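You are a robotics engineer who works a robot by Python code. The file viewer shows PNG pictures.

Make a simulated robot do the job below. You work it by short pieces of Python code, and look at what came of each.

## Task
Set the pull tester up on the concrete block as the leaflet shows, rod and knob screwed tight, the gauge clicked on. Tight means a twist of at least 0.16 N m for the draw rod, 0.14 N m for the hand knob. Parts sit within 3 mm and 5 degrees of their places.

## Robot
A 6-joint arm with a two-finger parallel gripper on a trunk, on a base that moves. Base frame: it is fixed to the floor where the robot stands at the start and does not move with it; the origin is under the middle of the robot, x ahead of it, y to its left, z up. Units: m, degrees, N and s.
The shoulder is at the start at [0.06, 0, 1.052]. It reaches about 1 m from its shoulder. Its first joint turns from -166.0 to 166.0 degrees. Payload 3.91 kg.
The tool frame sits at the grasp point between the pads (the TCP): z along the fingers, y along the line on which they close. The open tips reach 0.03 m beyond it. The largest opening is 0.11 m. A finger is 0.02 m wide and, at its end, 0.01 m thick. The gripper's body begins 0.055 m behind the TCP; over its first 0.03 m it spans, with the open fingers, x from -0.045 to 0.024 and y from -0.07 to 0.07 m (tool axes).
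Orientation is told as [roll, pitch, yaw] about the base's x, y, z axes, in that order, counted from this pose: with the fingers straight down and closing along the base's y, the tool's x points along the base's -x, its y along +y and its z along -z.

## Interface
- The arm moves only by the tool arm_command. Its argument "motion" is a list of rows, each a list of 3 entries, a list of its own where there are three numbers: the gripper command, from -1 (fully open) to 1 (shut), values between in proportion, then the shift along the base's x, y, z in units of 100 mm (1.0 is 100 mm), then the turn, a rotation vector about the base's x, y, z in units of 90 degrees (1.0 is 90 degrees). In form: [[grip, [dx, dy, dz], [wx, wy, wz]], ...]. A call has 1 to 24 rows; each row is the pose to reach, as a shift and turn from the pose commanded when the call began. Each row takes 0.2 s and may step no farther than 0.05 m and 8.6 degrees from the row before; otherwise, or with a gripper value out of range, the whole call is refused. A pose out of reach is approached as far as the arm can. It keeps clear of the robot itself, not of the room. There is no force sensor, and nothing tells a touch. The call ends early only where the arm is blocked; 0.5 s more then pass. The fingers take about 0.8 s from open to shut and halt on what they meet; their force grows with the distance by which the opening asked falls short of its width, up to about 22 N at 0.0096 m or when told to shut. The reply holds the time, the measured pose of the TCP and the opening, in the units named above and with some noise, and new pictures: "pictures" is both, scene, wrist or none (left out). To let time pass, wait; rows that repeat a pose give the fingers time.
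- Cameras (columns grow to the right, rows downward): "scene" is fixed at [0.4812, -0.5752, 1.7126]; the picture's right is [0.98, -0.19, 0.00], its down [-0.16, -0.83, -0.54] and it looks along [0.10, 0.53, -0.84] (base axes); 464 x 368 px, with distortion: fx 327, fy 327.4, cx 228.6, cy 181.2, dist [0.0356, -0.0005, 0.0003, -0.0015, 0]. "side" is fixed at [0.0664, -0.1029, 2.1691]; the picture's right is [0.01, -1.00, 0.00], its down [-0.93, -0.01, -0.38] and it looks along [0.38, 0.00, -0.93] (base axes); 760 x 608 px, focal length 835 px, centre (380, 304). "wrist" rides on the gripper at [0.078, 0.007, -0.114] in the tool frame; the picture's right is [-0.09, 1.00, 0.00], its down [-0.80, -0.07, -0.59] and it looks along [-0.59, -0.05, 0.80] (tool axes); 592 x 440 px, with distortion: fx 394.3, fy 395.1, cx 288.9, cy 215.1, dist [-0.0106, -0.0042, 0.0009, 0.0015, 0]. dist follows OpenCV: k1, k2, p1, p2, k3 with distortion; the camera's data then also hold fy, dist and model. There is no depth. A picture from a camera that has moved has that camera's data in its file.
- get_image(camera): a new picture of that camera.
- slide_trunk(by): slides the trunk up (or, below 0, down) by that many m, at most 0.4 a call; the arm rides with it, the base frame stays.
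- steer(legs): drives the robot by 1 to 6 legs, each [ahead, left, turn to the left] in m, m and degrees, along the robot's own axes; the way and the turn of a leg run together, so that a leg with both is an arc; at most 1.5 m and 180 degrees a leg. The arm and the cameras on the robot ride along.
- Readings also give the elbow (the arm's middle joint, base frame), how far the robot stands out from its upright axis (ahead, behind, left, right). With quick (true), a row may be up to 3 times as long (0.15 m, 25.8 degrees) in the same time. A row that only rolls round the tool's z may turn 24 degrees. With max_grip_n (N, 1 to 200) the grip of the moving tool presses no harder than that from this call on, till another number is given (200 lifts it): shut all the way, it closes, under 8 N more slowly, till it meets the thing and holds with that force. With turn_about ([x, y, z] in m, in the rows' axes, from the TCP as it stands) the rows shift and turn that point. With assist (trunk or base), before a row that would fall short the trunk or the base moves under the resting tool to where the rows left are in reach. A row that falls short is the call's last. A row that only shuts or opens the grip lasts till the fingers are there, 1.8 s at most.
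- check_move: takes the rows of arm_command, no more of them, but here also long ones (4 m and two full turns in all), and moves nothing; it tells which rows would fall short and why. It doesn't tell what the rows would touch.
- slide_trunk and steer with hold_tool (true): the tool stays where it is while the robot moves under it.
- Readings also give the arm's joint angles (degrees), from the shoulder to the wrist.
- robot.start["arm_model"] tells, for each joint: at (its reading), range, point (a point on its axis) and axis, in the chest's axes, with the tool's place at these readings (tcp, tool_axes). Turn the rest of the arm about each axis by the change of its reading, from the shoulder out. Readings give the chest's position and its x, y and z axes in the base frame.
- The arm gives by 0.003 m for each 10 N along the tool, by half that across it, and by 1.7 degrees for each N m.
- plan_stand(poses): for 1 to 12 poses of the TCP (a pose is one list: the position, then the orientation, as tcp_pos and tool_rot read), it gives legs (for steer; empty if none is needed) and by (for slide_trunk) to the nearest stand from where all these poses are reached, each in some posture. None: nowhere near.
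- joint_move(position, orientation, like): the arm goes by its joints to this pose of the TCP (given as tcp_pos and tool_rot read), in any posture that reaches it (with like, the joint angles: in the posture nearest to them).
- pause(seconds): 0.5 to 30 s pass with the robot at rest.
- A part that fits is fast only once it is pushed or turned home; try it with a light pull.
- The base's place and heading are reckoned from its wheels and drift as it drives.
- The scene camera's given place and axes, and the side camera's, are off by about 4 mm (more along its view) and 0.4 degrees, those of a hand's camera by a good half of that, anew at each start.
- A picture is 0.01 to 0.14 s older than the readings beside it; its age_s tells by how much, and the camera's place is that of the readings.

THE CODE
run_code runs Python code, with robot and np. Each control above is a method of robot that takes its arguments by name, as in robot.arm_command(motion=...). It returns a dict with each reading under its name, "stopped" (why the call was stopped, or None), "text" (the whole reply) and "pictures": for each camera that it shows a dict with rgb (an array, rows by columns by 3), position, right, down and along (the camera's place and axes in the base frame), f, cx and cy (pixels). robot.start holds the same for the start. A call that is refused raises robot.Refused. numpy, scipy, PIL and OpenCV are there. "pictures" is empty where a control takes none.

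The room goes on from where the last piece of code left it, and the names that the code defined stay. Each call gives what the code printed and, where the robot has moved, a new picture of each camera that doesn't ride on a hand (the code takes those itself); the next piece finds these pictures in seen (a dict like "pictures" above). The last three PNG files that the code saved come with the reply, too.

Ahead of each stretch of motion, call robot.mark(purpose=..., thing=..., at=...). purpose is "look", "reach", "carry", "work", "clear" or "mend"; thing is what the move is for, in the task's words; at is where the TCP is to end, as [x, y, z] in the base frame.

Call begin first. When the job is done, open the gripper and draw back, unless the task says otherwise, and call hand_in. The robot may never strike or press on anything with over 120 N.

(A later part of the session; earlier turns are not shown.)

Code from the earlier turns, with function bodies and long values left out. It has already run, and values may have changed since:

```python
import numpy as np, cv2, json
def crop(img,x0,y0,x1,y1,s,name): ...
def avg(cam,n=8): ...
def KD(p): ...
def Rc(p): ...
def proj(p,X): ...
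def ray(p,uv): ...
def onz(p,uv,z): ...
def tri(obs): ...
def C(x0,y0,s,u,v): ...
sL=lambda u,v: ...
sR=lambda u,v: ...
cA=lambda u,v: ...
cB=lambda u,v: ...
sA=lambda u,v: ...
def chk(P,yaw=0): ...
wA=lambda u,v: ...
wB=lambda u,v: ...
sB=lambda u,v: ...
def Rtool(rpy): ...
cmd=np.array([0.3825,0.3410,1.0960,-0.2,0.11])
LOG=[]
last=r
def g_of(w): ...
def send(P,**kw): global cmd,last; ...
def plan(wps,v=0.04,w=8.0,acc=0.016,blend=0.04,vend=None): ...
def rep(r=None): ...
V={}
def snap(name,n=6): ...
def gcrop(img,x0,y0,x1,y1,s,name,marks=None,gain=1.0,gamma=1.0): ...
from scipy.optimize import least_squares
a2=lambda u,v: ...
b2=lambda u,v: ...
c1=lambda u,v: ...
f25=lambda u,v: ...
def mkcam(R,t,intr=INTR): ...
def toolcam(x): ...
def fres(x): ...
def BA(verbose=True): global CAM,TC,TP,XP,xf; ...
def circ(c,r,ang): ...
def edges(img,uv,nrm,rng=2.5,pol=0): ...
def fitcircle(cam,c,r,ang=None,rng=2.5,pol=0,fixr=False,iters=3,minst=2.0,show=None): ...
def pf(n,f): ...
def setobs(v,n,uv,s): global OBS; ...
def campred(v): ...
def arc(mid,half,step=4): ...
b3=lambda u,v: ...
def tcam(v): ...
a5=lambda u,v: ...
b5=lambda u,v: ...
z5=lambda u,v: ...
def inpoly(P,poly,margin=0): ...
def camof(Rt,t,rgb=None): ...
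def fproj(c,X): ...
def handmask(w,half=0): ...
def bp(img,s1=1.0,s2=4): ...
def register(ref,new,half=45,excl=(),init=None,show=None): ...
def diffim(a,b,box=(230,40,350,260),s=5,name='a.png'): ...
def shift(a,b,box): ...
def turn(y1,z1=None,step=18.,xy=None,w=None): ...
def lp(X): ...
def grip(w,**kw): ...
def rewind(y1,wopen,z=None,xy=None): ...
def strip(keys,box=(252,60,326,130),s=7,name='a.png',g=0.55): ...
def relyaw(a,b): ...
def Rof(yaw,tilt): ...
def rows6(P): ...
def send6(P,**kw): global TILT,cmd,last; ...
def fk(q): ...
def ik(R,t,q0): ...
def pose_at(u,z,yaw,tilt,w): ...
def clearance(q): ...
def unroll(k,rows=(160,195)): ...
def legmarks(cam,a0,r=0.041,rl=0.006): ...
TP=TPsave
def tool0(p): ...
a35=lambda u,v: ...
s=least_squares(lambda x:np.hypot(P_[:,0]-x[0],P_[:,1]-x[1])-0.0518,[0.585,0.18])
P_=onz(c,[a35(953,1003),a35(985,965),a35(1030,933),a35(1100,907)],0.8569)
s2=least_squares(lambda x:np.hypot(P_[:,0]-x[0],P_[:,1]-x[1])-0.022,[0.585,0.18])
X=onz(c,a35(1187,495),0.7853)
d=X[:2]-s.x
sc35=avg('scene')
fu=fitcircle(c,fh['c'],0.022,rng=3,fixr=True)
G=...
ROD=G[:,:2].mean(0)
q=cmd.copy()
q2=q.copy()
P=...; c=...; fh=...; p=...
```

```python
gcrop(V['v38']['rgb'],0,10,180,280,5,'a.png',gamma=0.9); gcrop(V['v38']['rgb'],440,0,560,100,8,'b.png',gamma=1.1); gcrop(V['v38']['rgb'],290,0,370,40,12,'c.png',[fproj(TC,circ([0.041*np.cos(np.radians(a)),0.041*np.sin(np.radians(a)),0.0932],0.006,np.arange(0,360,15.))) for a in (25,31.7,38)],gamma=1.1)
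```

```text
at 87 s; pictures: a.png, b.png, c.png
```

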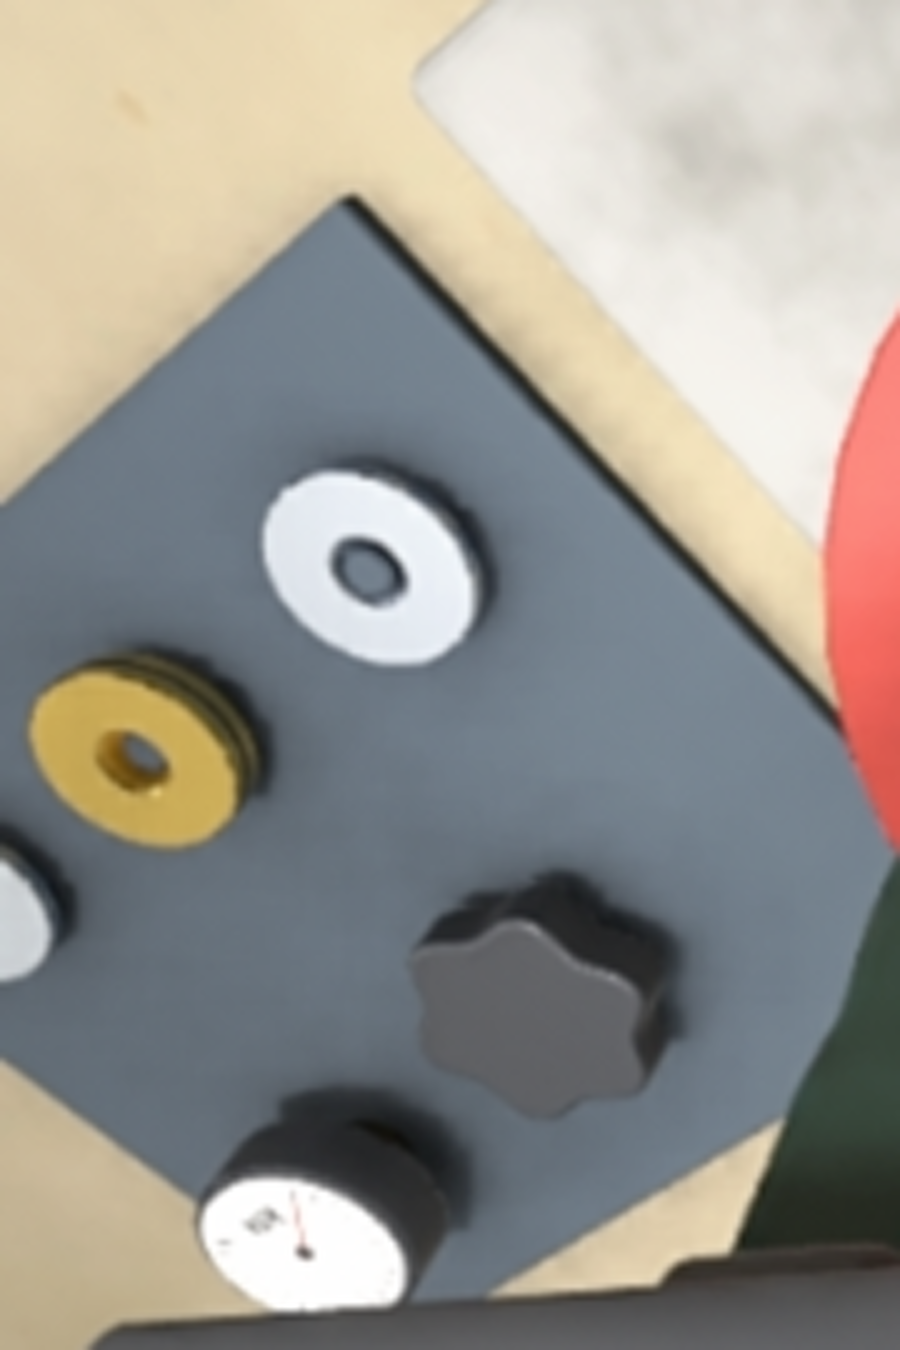

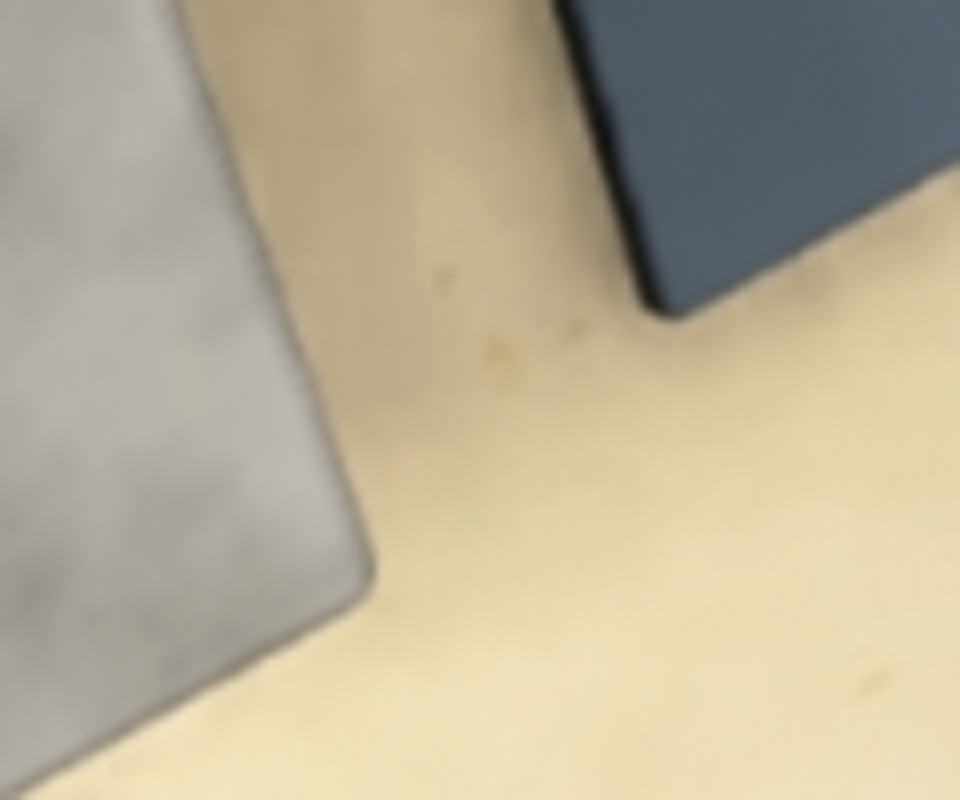

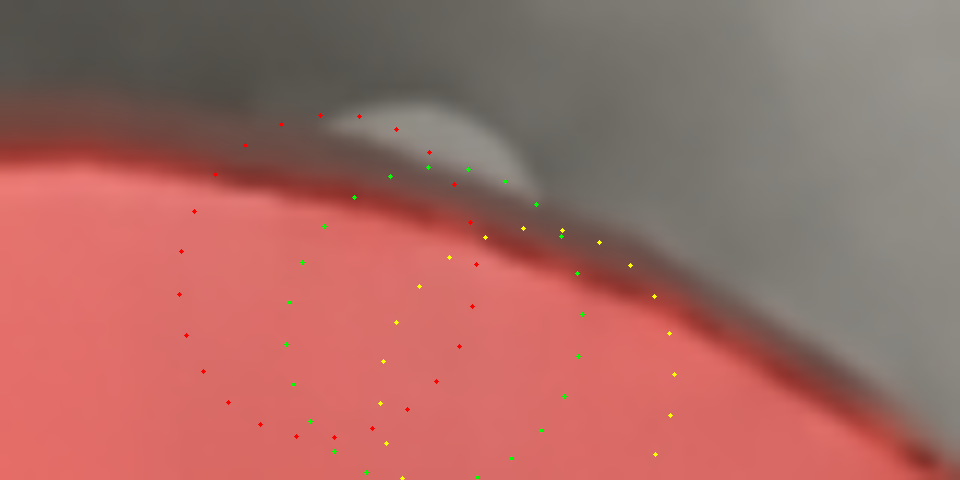

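```python
for v in ['v37','v38']:
    c=tcam(v); f=fitcircle(c,[0.0004,0,0.0372],0.0518,ang=np.r_[np.arange(-85,86,3),np.arange(160,200,3)],rng=2); pf('plate '+v,f)
    f=fitcircle(c,[0.0004,0,0.0215],0.022,ang=np.r_[np.arange(-70,71,3),np.arange(130,230,3)],rng=2); pf('hub '+v,f)
c=tcam('v38'); E_=onz(c,[C(290,0,12,*u) for u in [(335,124),(370,107),(415,101),(460,111),(500,137),(530,180)]],0.0932)
s=least_squares(lambda x:np.hypot(E_[:,0]-x[0],E_[:,1]-x[1])-0.006,[0.037,0.02]); d=s.x-[0.0004,0]; print('foot',s.x,np.degrees(np.arctan2(d[1],d[0])),np.hypot(*d),s.fun*1000)
a38=lambda u,v:C(0,10,5,u,v); b38=lambda u,v:C(440,0,8,u,v)
setobs('v38','b_nearright',a38(408,78),0.9); setobs('v38','matR_nearleft',a38(344,200),0.4); setobs('v38','b_farleft',b38(382,588),0.9); setobs('v38','matL_farright',b38(675,322),0.4)
setobs('v38','w1',a38(369,569),0.3); setobs('v38','brass',a38(136,759),0.3); setobs('v38','knob',a38(531,1018),0.5); setobs('v38','gauge',a38(304,1250),0.4)
TPsave=dict(TP); BA(False); TPsave.update(TP); TP=TPsave
for n in ['rodtip','stud','w1','brass','w2','knob','gauge','matR_nearleft','b_farleft']: print(n,np.round(XP[n],4))
Rt,t=TP['v38']; print(t,'tip in tool',Rt.T@(XP['rodtip']-t)*1000)
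strip(['v37','v38'],box=(250,0,370,50),s=9,g=0.8)
```

```text
plate v37 c [ 0.00077 -0.00023  0.0372 ] r 0.05178 uv [287.49 146.61] med 0.26 71
hub v37 c [ 0.00076 -0.00044  0.0215 ] r 0.02179 uv [286.92 164.94] med 0.30 81
plate v38 c [ 0.00061 -0.00036  0.0372 ] r 0.05158 uv [287.23 146.97] med 0.21 63
hub v38 c [ 0.00069 -0.00012  0.0215 ] r 0.02192 uv [287.75 165.02] med 0.19 75
foot [0.03732007 0.02027842] 28.77787921535646 0.04212250975707071 [-0.06135752  0.00449278  0.03422948  0.03677744  0.01970583 -0.06479798]
rodtip [ 0.6309 -0.0405  0.9913]
stud [ 0.6309 -0.0406  0.861 ]
w1 [ 0.6383 -0.266   0.7998]
brass [ 0.6563 -0.3338  0.8048]
w2 [ 0.674  -0.4017  0.7998]
knob [ 0.7356 -0.2891  0.8119]
gauge [ 0.7681 -0.3666  0.8257]
matR_nearleft [ 0.5798 -0.2359  0.7857]
b_farleft [0.6965 0.0994 0.8467]
[ 0.6318487  -0.04288496  1.04501661] tip in tool [ 1.25856856  2.07233847 53.75404071]
at 87 s; pictures: a.png
```

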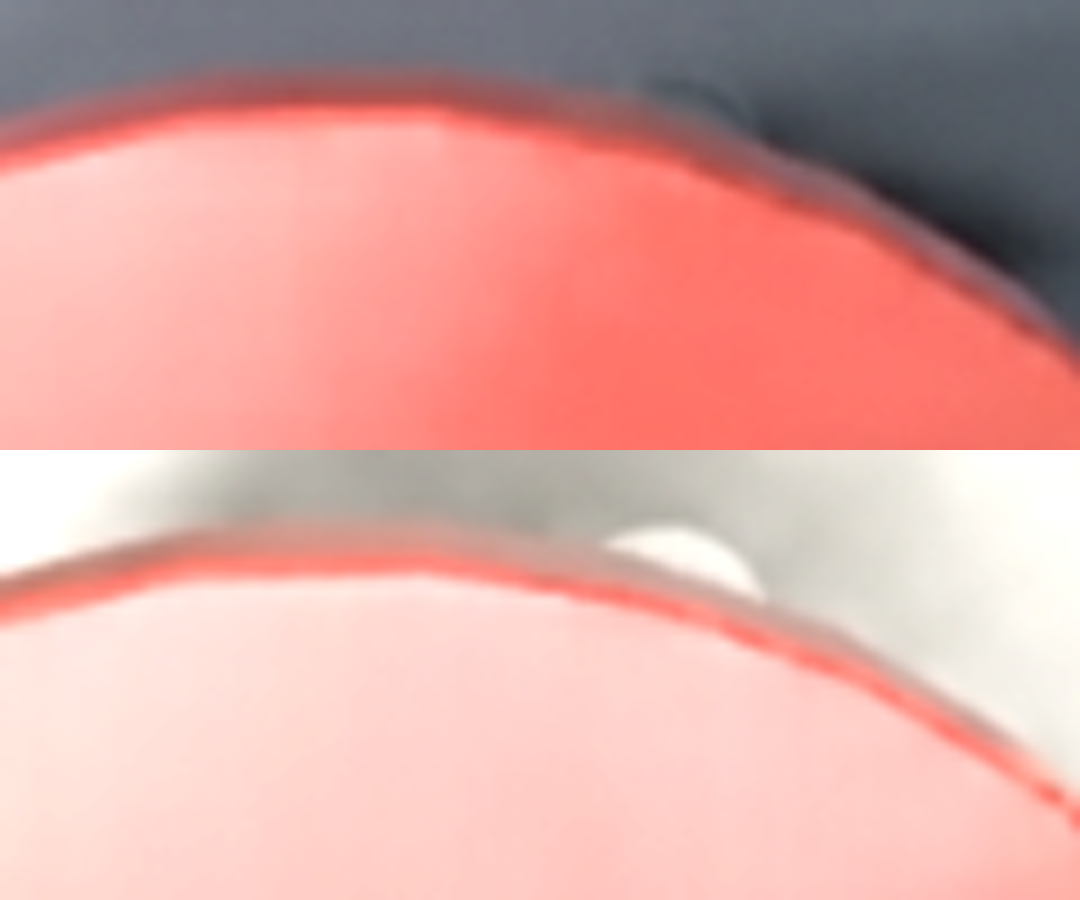

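```python
robot.mark(purpose='carry',thing='bridge (red tripod)',at=[0.6315,-0.0405,0.9395])
x,y=0.6316,-0.0378
send([[x,y,1.0435,-15.5,0],[x,y,1.040,-16,0],[x,y,1.036,-16,0],[x,y,1.032,-16,0],[x,y,1.029,-16,0]]); rep()
p=snap('v39'); print(tool0(p)[1]); 
Rt,t=register('v38','v39',half=135); print('tip in tool',Rt.T@(XP['rodtip']-t)*1000)
c=tcam('v39'); f=fitcircle(c,[0.0004,0,0.0372],0.0518,ang=np.r_[np.arange(-85,86,3),np.arange(160,200,3)],rng=3); pf('plate',f)
diffim('v38','v39',box=(220,90,360,220),s=5)
```

```text
t 88.6 tcp [0.6322, -0.0394, 1.0306] rot [-0.4, 0.3, -15.9] w 0.0436 err mm [ 0.6 -1.6  1.6] dyaw 0.10 q [-9.3, 30.2, 0.0, 88.0, -0.2, 62.1, 25.2] chest [0.1019, -0.0491, 1.0527]
v39 cam in tool [ 0.0772  0.0057 -0.1121] [-0.5941 -0.0495  0.8029] [-0.0862  0.9963 -0.0024]
[ 0.63227185 -0.03966401  1.02948988]
v39 reg d [-0.04 -0.54  0.18] [0.05 0.03 0.01] pose [ 0.6322 -0.0402  1.0297] [ -0.25   0.32 -15.88] tool-cmd [ 0.6 -2.4  0.7] n 11123 med 0.049
tip in tool [ 0.99813136 -0.51255969 38.40801055]
plate c [ 0.00061 -0.00036  0.0372 ] r 0.05154 uv [287.22 146.98] med 0.20 65
at 89 s; pictures: scene, side, a.png
```

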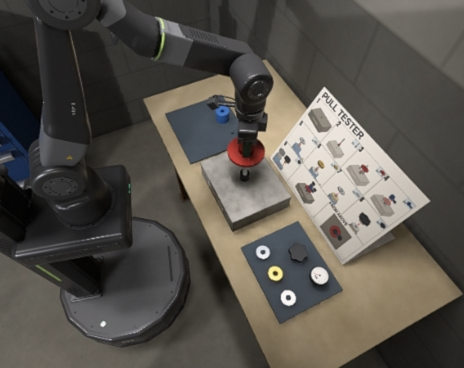

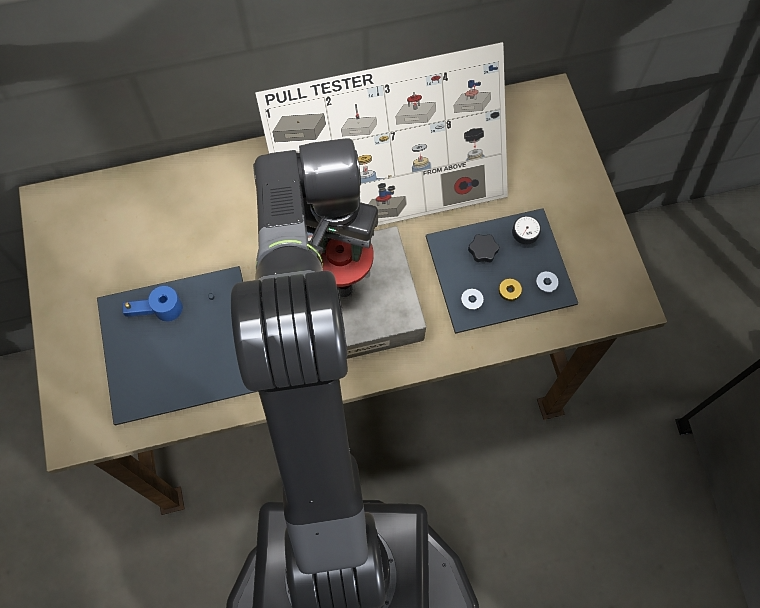

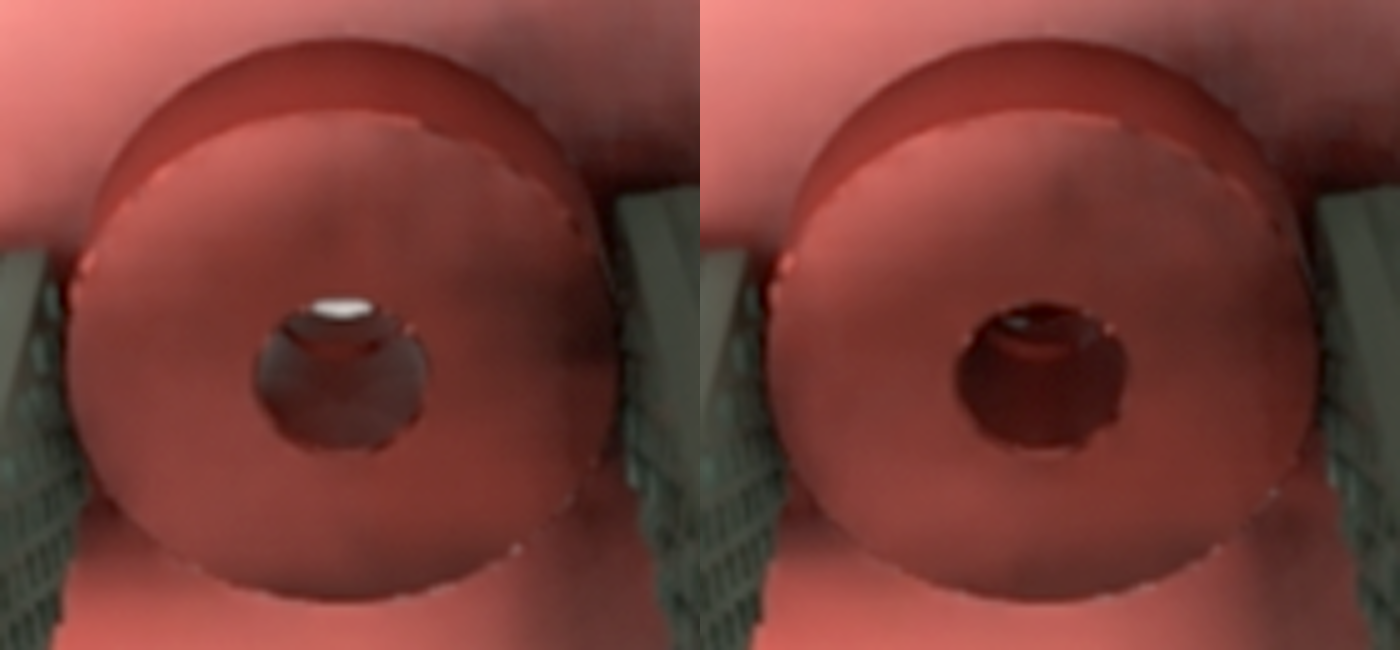

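```python
P=plan([[0.6313,-0.0384,1.0,-16,0],[0.6311,-0.0392,0.9385,-16,0]],v=0.014,acc=0.005,vend=0.004); print(np.round(P[:,2],4))
send(P); rep()
p=snap('v40'); print(tool0(p)[1]); 
c=tcam('v40'); f=fitcircle(c,[0.0004,0,0.0372],0.0518,ang=np.r_[np.arange(-85,86,3),np.arange(160,200,3)],rng=3); pf('plate',f)
gcrop(p['rgb'],0,0,592,300,2.5,'a.png',gamma=0.8)
```

```text
[1.0243 1.0148 1.0017 0.9881 0.9746 0.9611 0.9498 0.9423 0.9385]
t 90.8 tcp [0.6301, -0.0408, 0.9404] rot [0.0, -0.1, -15.8] w 0.0437 err mm [-1.  -1.6  1.9] dyaw 0.20 q [-9.1, 38.2, 0.0, 93.1, -0.1, 48.5, 24.9] chest [0.102, -0.0485, 1.0528]
v40 cam in tool [ 0.0768  0.0078 -0.1126] [-0.5917 -0.0531  0.8045] [-0.089   0.9961  0.0004]
[ 0.6307974  -0.04055369  0.93983347]
plate c [ 0.00007 -0.00012  0.0372 ] r 0.05196 uv [287.89 148.07] med 0.37 66
at 91 s; pictures: scene, side, a.png
```

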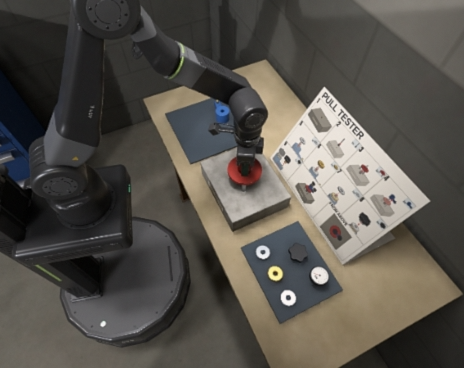

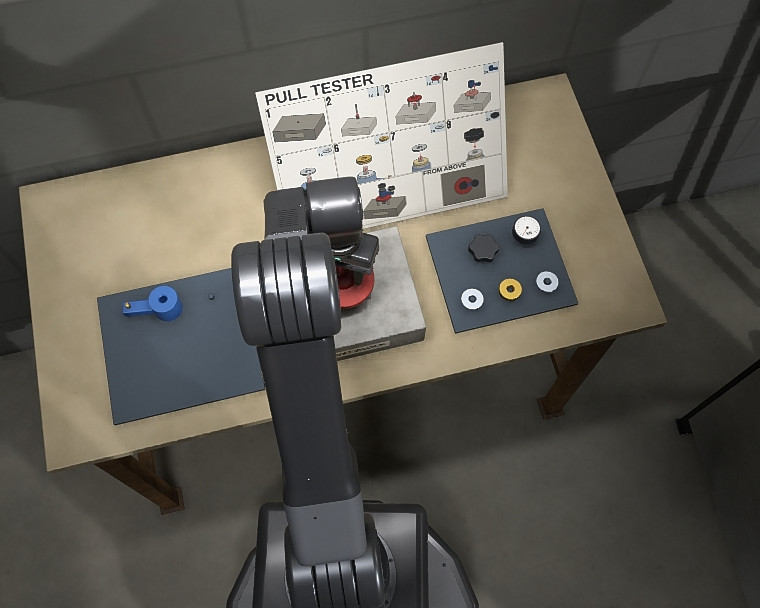

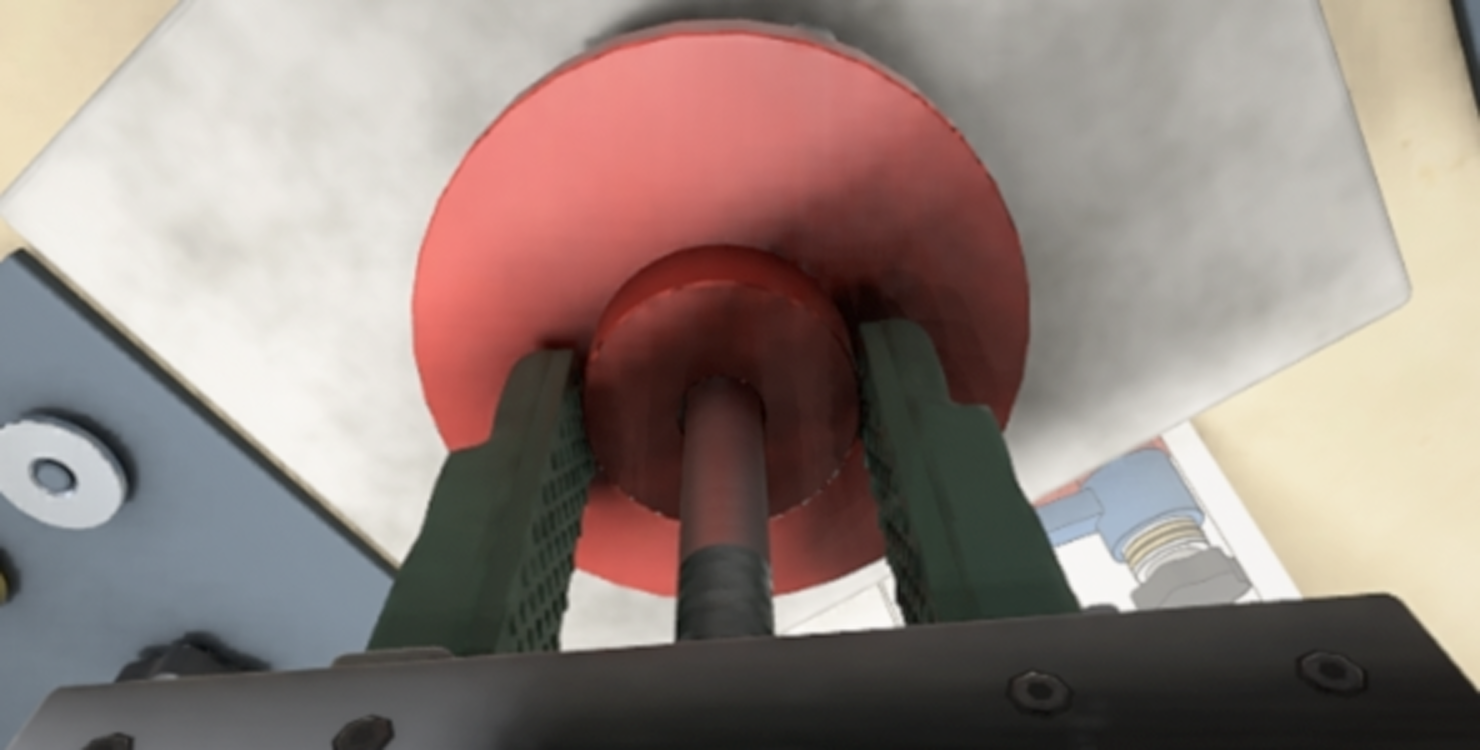

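```python
robot.mark(purpose='clear',thing='bridge (red tripod)',at=[0.631,-0.040,0.94])
grip(0.07); rep()
robot.mark(purpose='reach',thing='load cell (blue)',at=[0.6185,0.2742,0.885])
P=plan([[cmd[0],cmd[1],1.05,-2,0.075],[0.620,0.2765,1.0,68,0.075],[0.620,0.2765,0.885,80,0.075]],v=0.04,acc=0.016,blend=[0.03,0.12],vend=0.01); print(np.round(P,3))
send(P); rep()
p=snap('v41'); gcrop(p['rgb'],0,0,592,300,2.5,'a.png',gamma=0.8)
s41=avg('side'); gcrop(s41['rgb'],295,230,395,320,10,'b.png',gamma=0.8)
```

```text
t 91.8 tcp [0.6303, -0.0409, 0.9383] rot [0.0, -0.1, -15.8] w 0.0696 err mm [-0.8 -1.7 -0.2] dyaw 0.20 q [-9.1, 38.3, 0.0, 93.2, -0.1, 48.3, 24.8] chest [0.1017, -0.0488, 1.0527]
[[  0.631  -0.039   0.954 -14.036   0.071]
 [  0.631  -0.039   0.985 -10.124   0.072]
 [  0.631  -0.039   1.025  -5.133   0.074]
 [  0.63   -0.019   1.046   2.465   0.075]
 [  0.629   0.016   1.041  10.344   0.075]
 [  0.628   0.052   1.036  18.223   0.075]
 [  0.627   0.088   1.03   26.103   0.075]
 [  0.625   0.123   1.024  33.982   0.075]
 [  0.624   0.159   1.019  41.861   0.075]
 [  0.623   0.193   1.012  49.74    0.075]
 [  0.622   0.225   0.998  57.619   0.075]
 [  0.621   0.252   0.976  65.498   0.075]
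 [  0.62    0.27    0.943  72.589   0.075]
 [  0.62    0.276   0.914  76.768   0.075]
 [  0.62    0.276   0.895  78.98    0.075]
 [  0.62    0.276   0.885  80.      0.075]]
t 96.2 tcp [0.6181, 0.2758, 0.8846] rot [-0.2, 0.1, 80.3] w 0.0748 err mm [-1.9 -0.7 -0.4] dyaw 0.30 q [-42.2, 52.0, 0.0, 77.3, -0.4, 50.7, -37.8] chest [0.1015, -0.0479, 1.0516]
v41 cam in tool [ 0.078   0.0072 -0.1122] [-0.5897 -0.0535  0.8058] [-0.0906  0.9959 -0.0001]
at 96 s; pictures: scene, side, a.png, b.png
```

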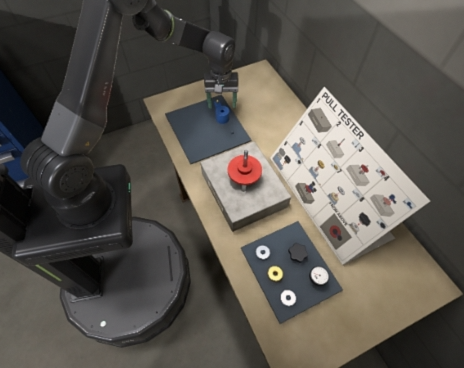

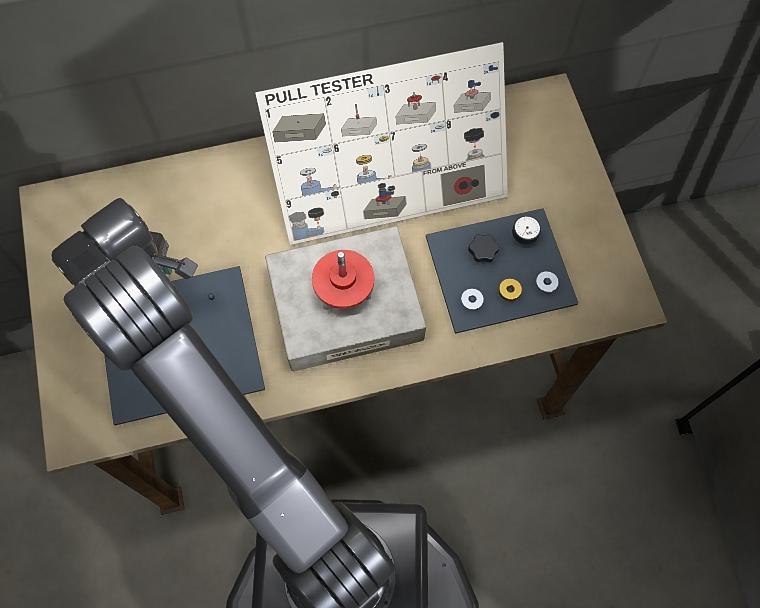

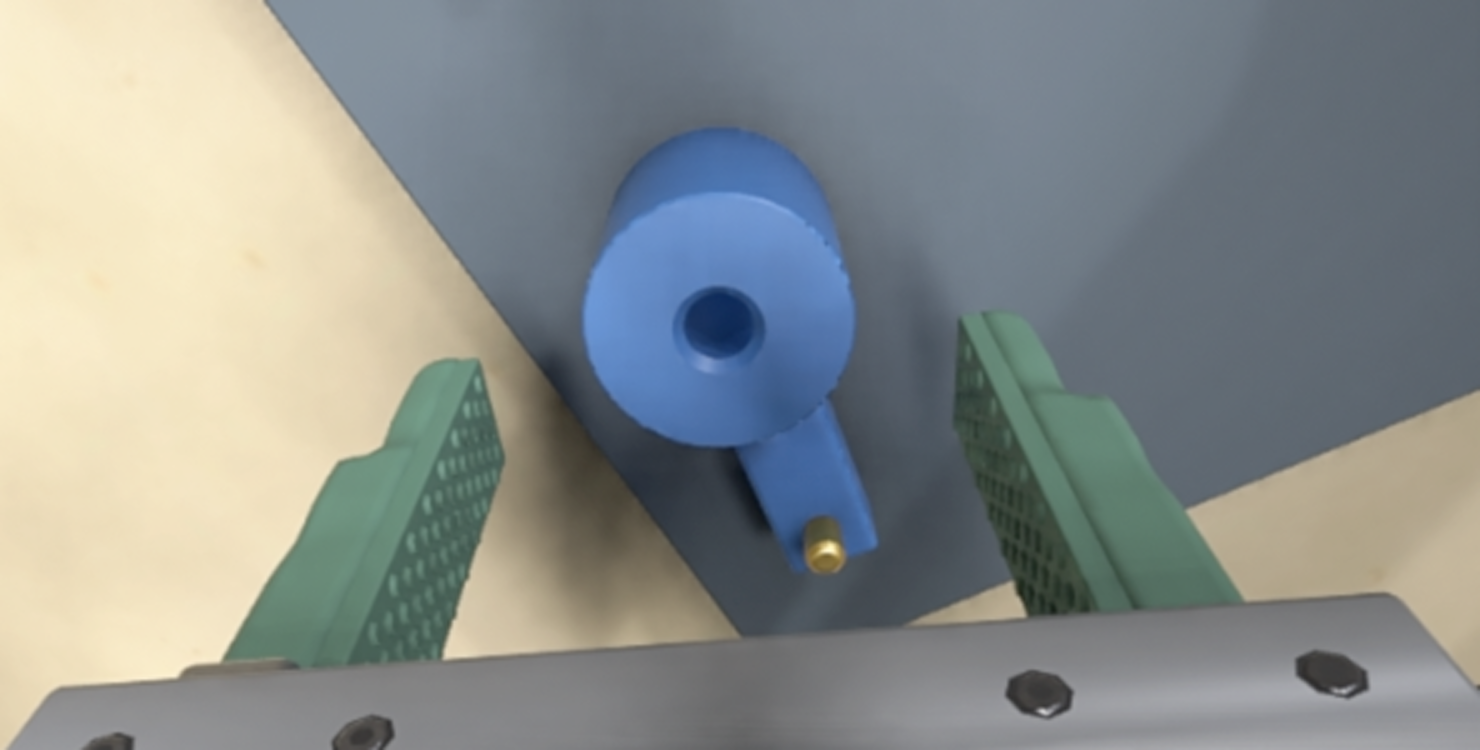

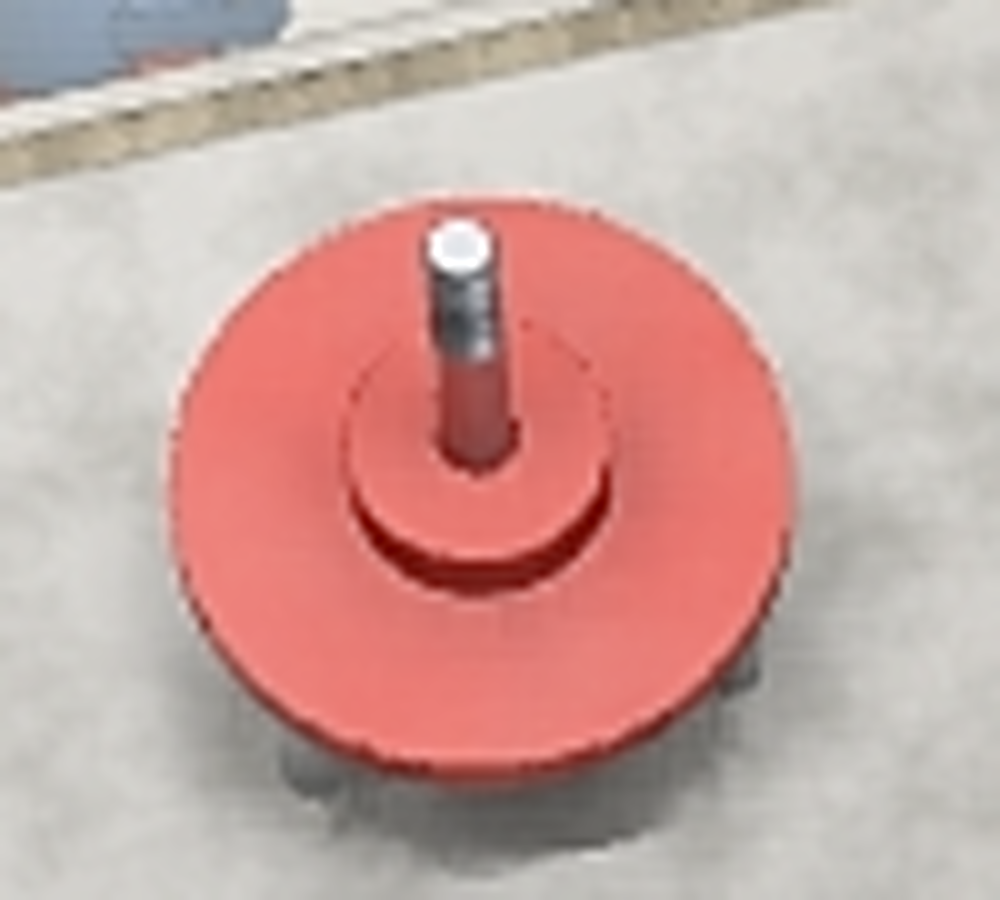

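```python
for u in [(312,768),(735,662)]:
    X=onz(CAM['side'],C(295,230,10,*u),0.8465); d=X[:2]-XP['stud'][:2]; print('leg',np.degrees(np.arctan2(d[1],d[0]))%360,np.hypot(*d))
c=tcam('v41'); print(tool0(V['v41'])[1])
f=fitcircle(c,[0.001,0,0.0535],0.025,rng=4); pf('cell',f); f2=fitcircle(c,f['c'],0.025,rng=2,fixr=True); pf('cell r fixed',f2)
gcrop(V['v41']['rgb'],280,150,360,240,11,'a.png',gamma=0.8)
setobs('v41','cell top',f['uv'],0.2); setobs('v41','nipple',f25(826,561),0.4)
TPsave=dict(TP); BA(False); TPsave.update(TP); TP=TPsave
Rt,t=TP['v41']; print(t)
for n in ['cell top','nipple']: print(n,XP[n],Rt.T@(XP[n]-t)*1000)
d=XP['nipple']-XP['cell top']; print('cell arm',np.degrees(np.arctan2(d[1],d[0])),np.hypot(d[0],d[1]))
```

```text
leg 134.55677092358272 0.04240250431236997
leg 257.4748633676793 0.04268231237149737
[0.61779679 0.27515002 0.88392006]
cell c [ 0.00024 -0.00041  0.0535 ] r 0.02492 uv [287.25 131.46] med 0.20 88
cell r fixed c [ 0.      -0.00042  0.054  ] r 0.02500 uv [287.27 131.47] med 0.20 88
[0.61815735 0.27517958 0.88310409]
cell top [0.618417   0.27384224 0.83143381] [ 1.03367544 -0.33612722 51.67681325]
nipple [0.61084769 0.33780158 0.82220942] [-60.74589521  18.03551327  60.56205638]
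cell arm 96.74931280309464 0.06440567390294098
at 96 s; pictures: a.png
```

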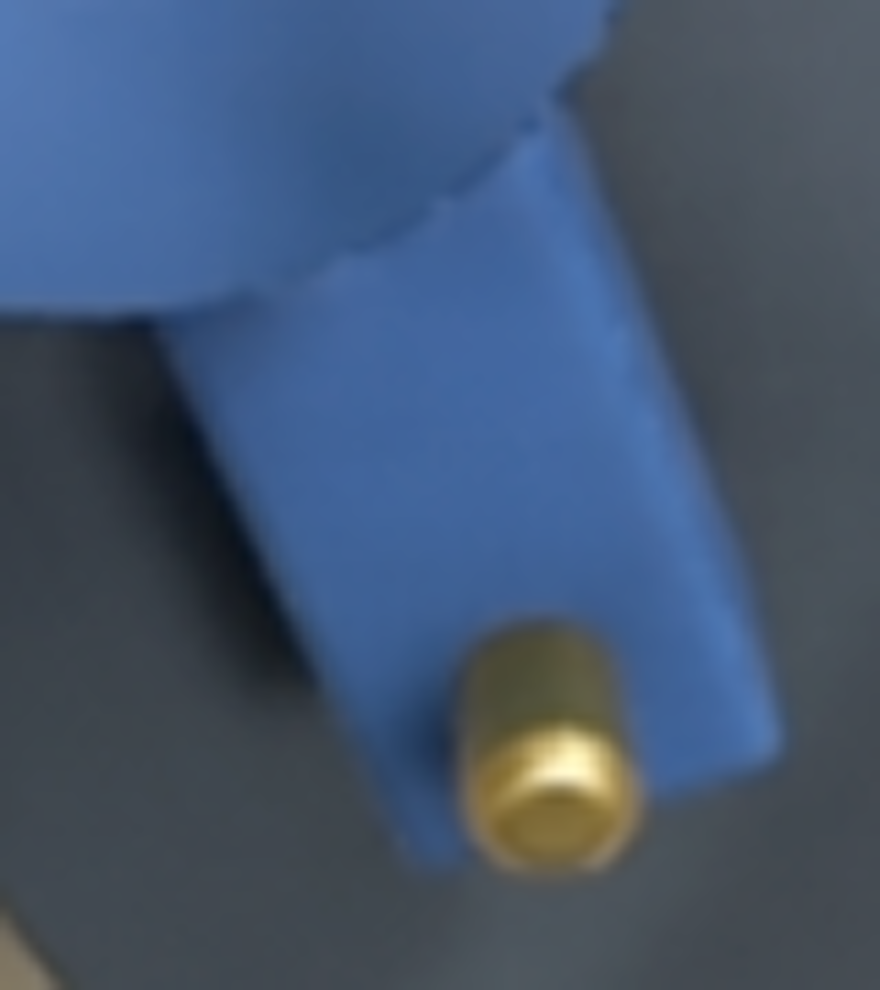

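```python
robot.mark(purpose='reach',thing='load cell (blue)',at=[0.6184,0.274,0.833])
send(plan([[0.6197,0.2760,0.833,80,0.066]],v=0.02,acc=0.01,vend=0.006)); rep()
p=snap('v42',3); c=tcam('v42'); print(tool0(p)[1])
f=fitcircle(c,[0.0003,-0.0004,0.002],0.025,ang=arc(0,125),rng=6,fixr=True); pf('cell',f)
if f['n']>45 and np.hypot(*f['c'][:2])<0.003:
    grip(0); rep()
    p=snap('v43',4); c=tcam('v43'); f=fitcircle(c,f['c']*[1,0,1],0.025,ang=arc(0,125),rng=4,fixr=True); pf('cell',f)
gcrop(p['rgb'],100,0,480,270,4,'a.png',[f['e']],gamma=0.8)
```

```text
t 97.6 tcp [0.6195, 0.275, 0.8326] rot [0.1, 0.2, 80.2] w 0.066 err mm [-0.2 -1.  -0.4] dyaw 0.20 q [-42.0, 57.4, 0.0, 77.1, -0.2, 45.5, -38.2] chest [0.1017, -0.0477, 1.0516]
v42 cam in tool [ 0.079   0.0064 -0.1126] [-0.5922 -0.0549  0.8039] [-0.0877  0.9962  0.0032]
[0.61976608 0.27450666 0.83219482]
cell c [0.00044 0.00127 0.00152] r 0.02500 uv [291.68 193.39] med 0.11 63
t 98.7 tcp [0.6197, 0.2746, 0.8328] rot [0.1, 0.0, 80.4] w 0.0498 err mm [ 0.  -1.4 -0.2] dyaw 0.40 q [-41.8, 57.4, 0.0, 77.1, 0.2, 45.5, -38.8] chest [0.1014, -0.0477, 1.0516]
v43 cam in tool [ 0.0788  0.0051 -0.1131] [-0.5928 -0.0532  0.8035] [-0.0893  0.9959  0.0001]
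cell c [-0.0003  -0.00001  0.00221] r 0.02500 uv [288.27 194.31] med 0.18 62
at 99 s; pictures: scene, side, a.png
```

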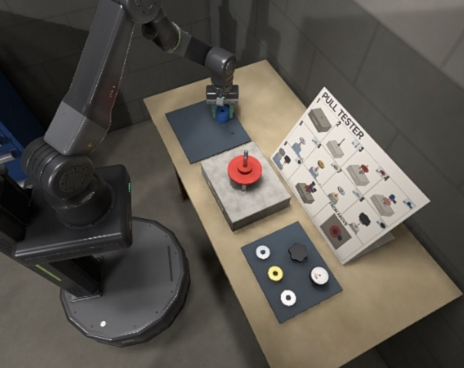

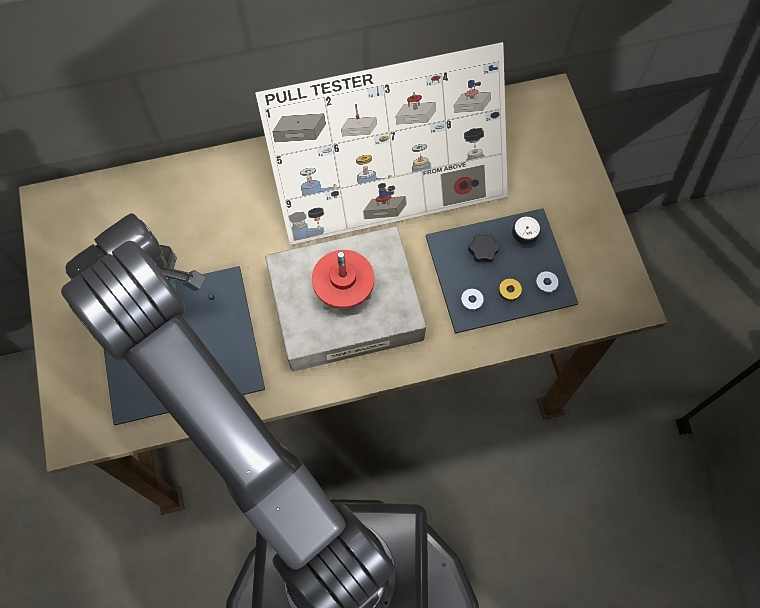

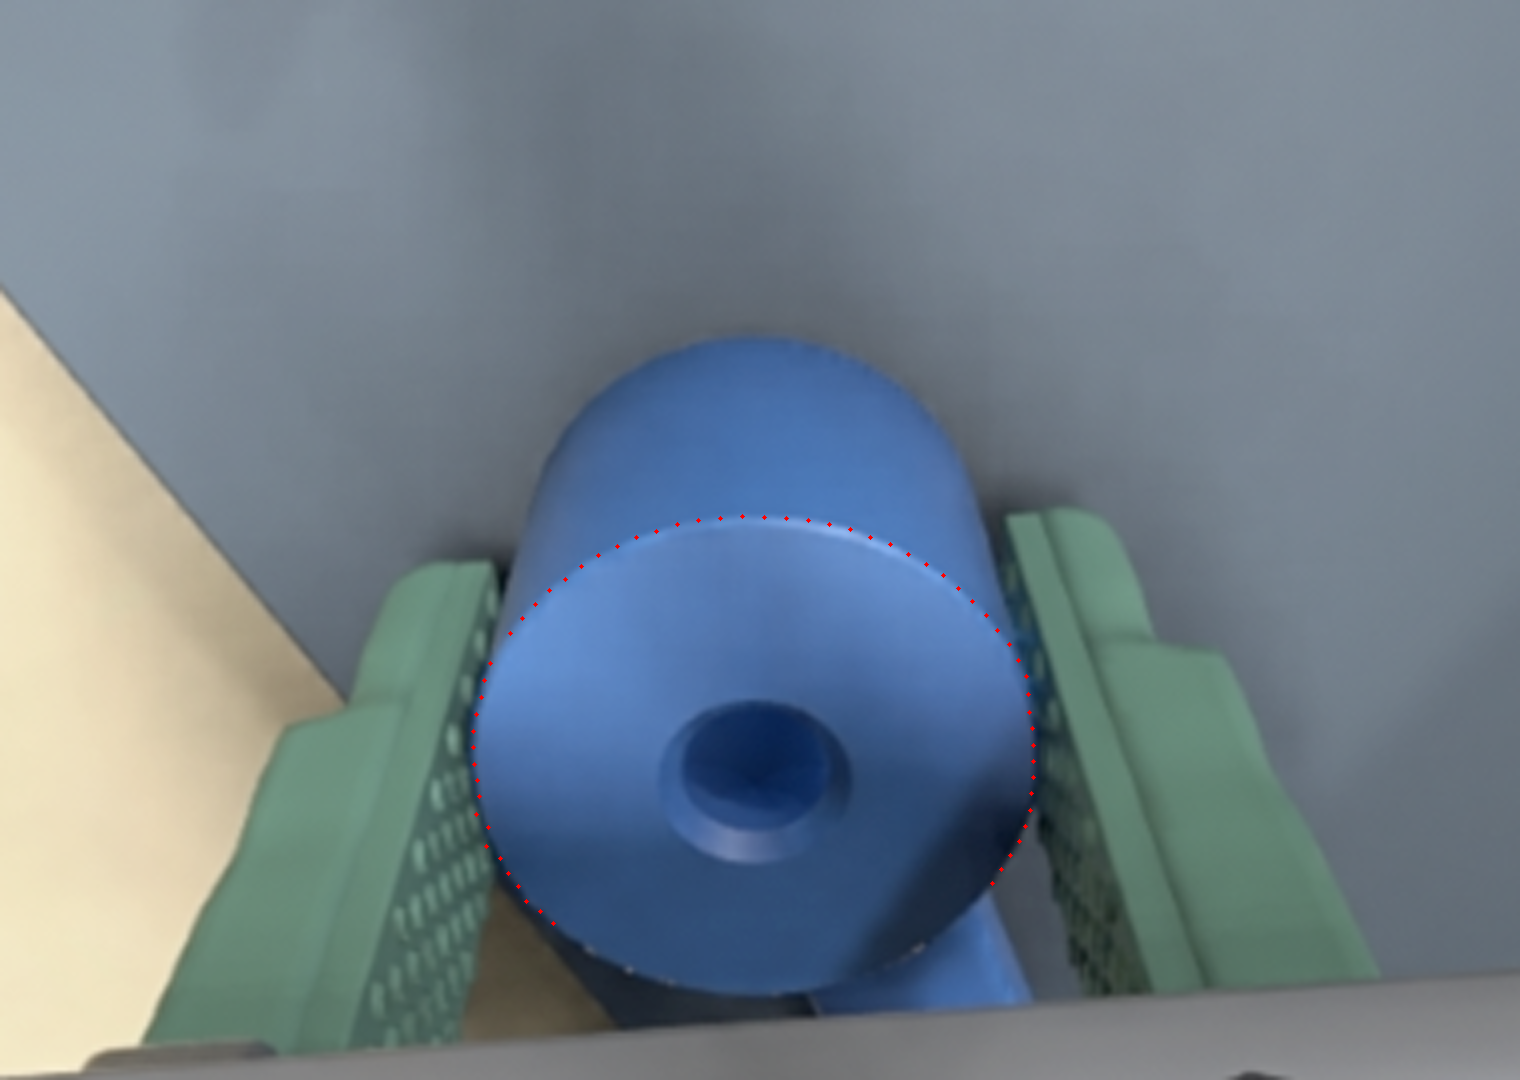

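```python
robot.mark(purpose='carry',thing='load cell (blue)',at=[0.6315,-0.0405,1.046])
P=plan([[cmd[0],cmd[1],0.87,78,0],[0.622,0.22,1.06,5,0],[0.6314,-0.039,1.07,-88,0],[0.6314,-0.039,1.046,-91.7,0]],v=0.036,w=8.4,acc=0.016,blend=[0.03,0.15,0.025],vend=0.007); print(np.round(P,3),len(P))
if len(P)>24:
    P=plan([[cmd[0],cmd[1],0.86,76,0],[0.622,0.22,1.06,5,0],[0.6314,-0.039,1.066,-88,0],[0.6314,-0.039,1.046,-91.7,0]],v=0.045,w=8.45,acc=0.024,blend=[0.03,0.15,0.025],vend=0.012); print(np.round(P,3),len(P))
```

```text
[[  0.62    0.276   0.849  79.001   0.   ]
 [  0.62    0.273   0.88   73.853   0.   ]
 [  0.62    0.266   0.903  65.501   0.   ]
 [  0.62    0.26    0.924  57.15    0.   ]
 [  0.621   0.254   0.946  48.798   0.   ]
 [  0.621   0.247   0.968  40.446   0.   ]
 [  0.621   0.24    0.988  32.094   0.   ]
 [  0.622   0.231   1.006  23.742   0.   ]
 [  0.622   0.219   1.022  15.39    0.   ]
 [  0.622   0.206   1.035   7.038   0.   ]
 [  0.623   0.191   1.046  -1.314   0.   ]
 [  0.624   0.173   1.054  -9.665   0.   ]
 [  0.624   0.154   1.06  -18.017   0.   ]
 [  0.625   0.132   1.063 -26.369   0.   ]
 [  0.626   0.109   1.064 -34.721   0.   ]
 [  0.627   0.086   1.065 -43.073   0.   ]
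 [  0.628   0.063   1.066 -51.425   0.   ]
 [  0.629   0.04    1.067 -59.777   0.   ]
 [  0.629   0.016   1.068 -68.129   0.   ]
 [  0.63   -0.006   1.069 -76.118   0.   ]
 [  0.631  -0.024   1.069 -82.581   0.   ]
 [  0.631  -0.035   1.064 -87.429   0.   ]
 [  0.631  -0.039   1.053 -90.554   0.   ]
 [  0.631  -0.039   1.046 -91.7     0.   ]] 24
at 99 s; pictures: none, as the robot has not moved
```

```python
send(P); rep()
p=snap('v44'); c=tcam('v44'); print(tool0(p)[1],'rod',ROD)
f=fitcircle(c,[0,0,0.002],0.025,ang=arc(0,125),rng=4,fixr=True); pf('cell',f)
fb=fitcircle(c,[0,0,0.047],0.025,ang=arc(0,55),rng=4); pf('cell bottom',fb)
fb=fitcircle(tcam('v43'),[0,0,0.047],0.025,ang=arc(0,55),rng=4); pf('cell bottom before',fb)
gcrop(p['rgb'],0,0,592,300,2.5,'a.png',gamma=0.8)
```

```text
t 104.6 tcp [0.6327, -0.0416, 1.0474] rot [0.1, 0.3, -91.6] w 0.0498 err mm [ 1.3 -2.6  1.4] dyaw 0.10 q [-8.9, 28.6, 0.0, 86.9, 0.2, 64.4, 100.2] chest [0.1024, -0.0495, 1.0516]
v44 cam in tool [ 0.0782  0.0061 -0.1136] [-0.5931 -0.0517  0.8034] [-0.0857  0.9963  0.0009]
[ 0.63205222 -0.04140243  1.0473169 ] rod [ 0.63166381 -0.04047647]
cell c [-0.00037 -0.0001   0.00216] r 0.02500 uv [288.03 194.58] med 0.11 60
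cell bottom c [-0.00094 -0.00006  0.047  ] r 0.02527 uv [288.24 140.  ] med 0.11 28
cell bottom before c [-0.00122 -0.00026  0.047  ] r 0.02543 uv [287.86 140.62] med 0.09 28
at 105 s; pictures: scene, side, a.png
```

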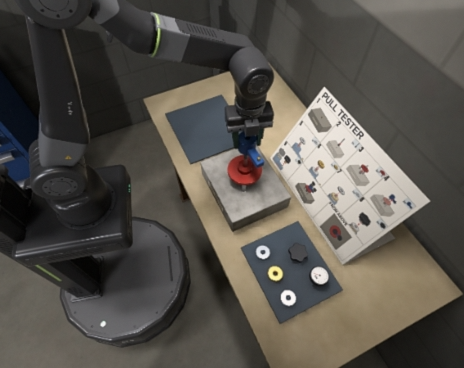

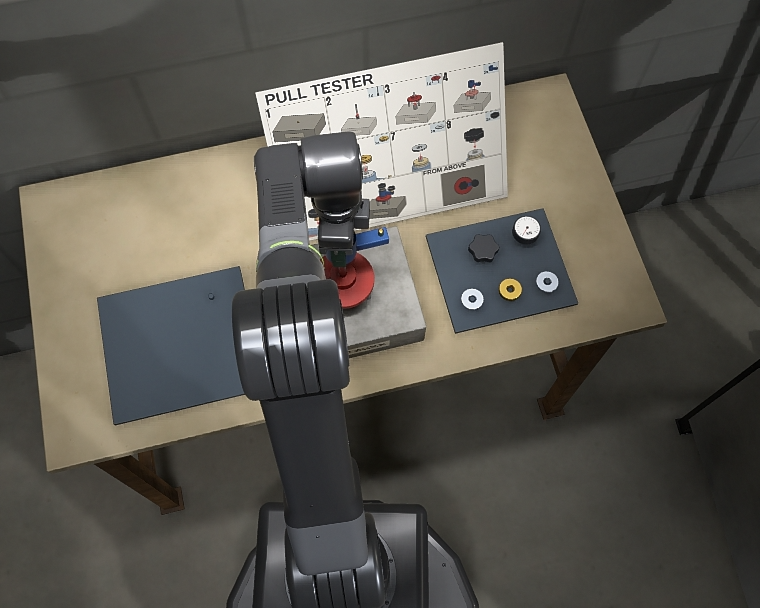

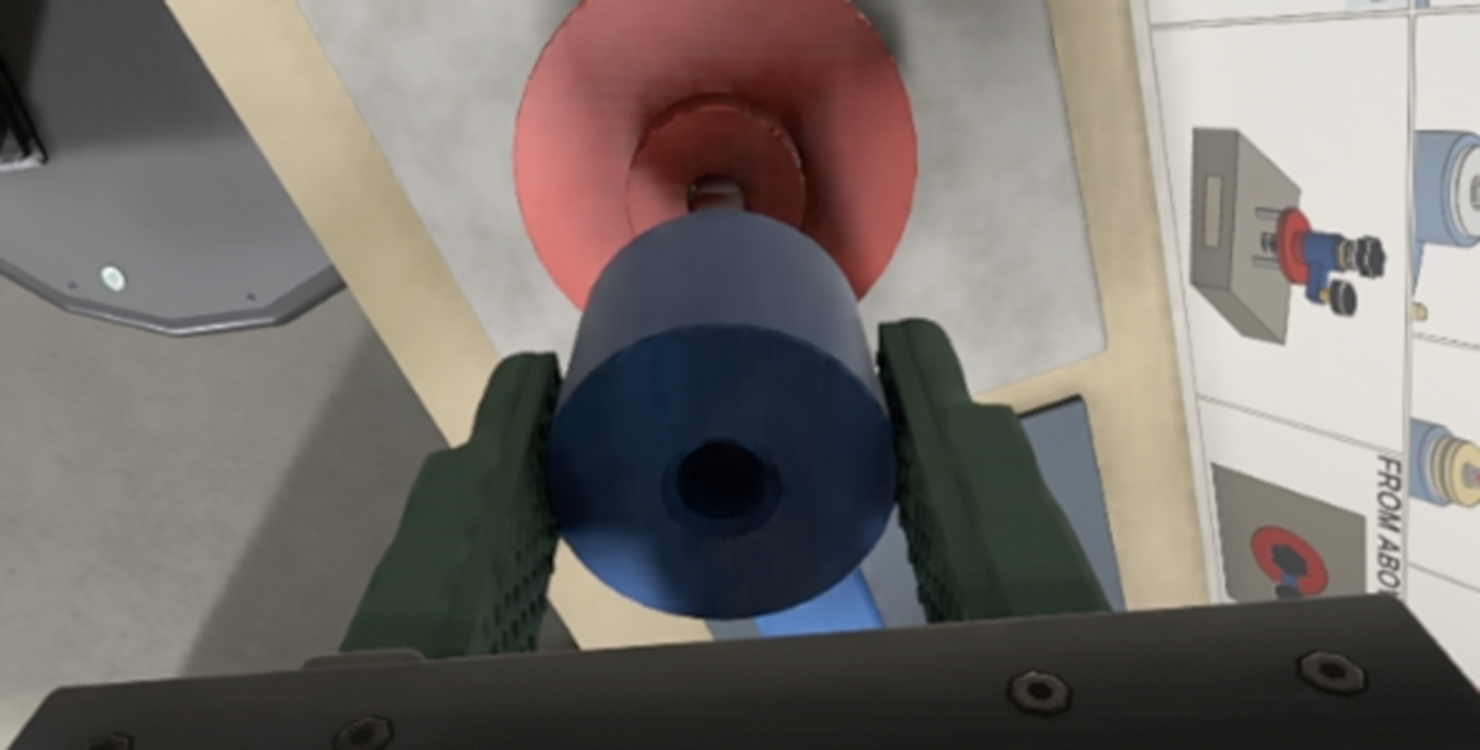

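```python
c=campred('v44'); Rt,t=tool0(V['v44'])
f=fitcircle(c,[0.6312,-0.0405,0.918],0.022,ang=arc(88,100),rng=3); pf('hub',f)
f2=fitcircle(c,[0.6312,-0.0405,0.9023],0.0518,ang=np.r_[arc(0,50),arc(180,45)],rng=3); pf('plate',f2)
f3=fitcircle(c,[0.6312,-0.0405,0.918],0.0062,ang=arc(88,80,8),rng=2); pf('rod',f3)
print(Rt.T@(f['c']-t)*1000,Rt.T@(f2['c']-t)*1000,Rt.T@(f3['c']-t)*1000)
gcrop(V['v44']['rgb'],200,0,380,130,8,'a.png',[f['e'],f2['e'],f3['e']],gamma=0.7)
```

```text
hub c [ 0.63062 -0.04111  0.918  ] r 0.02235 uv [285.52  80.21] med 0.21 47
plate c [ 0.63057 -0.0407   0.9023 ] r 0.05203 uv [285.47  71.94] med 0.12 45
rod c [ 0.63033 -0.04087  0.918  ] r 0.00676 uv [285.    79.87] med 0.22 20
[ -0.44719661  -1.6953936  129.31329418] [ -0.1252428   -1.78464831 145.01512062] [ -0.21001427  -1.99536537 129.31398767]
at 105 s; pictures: a.png
```

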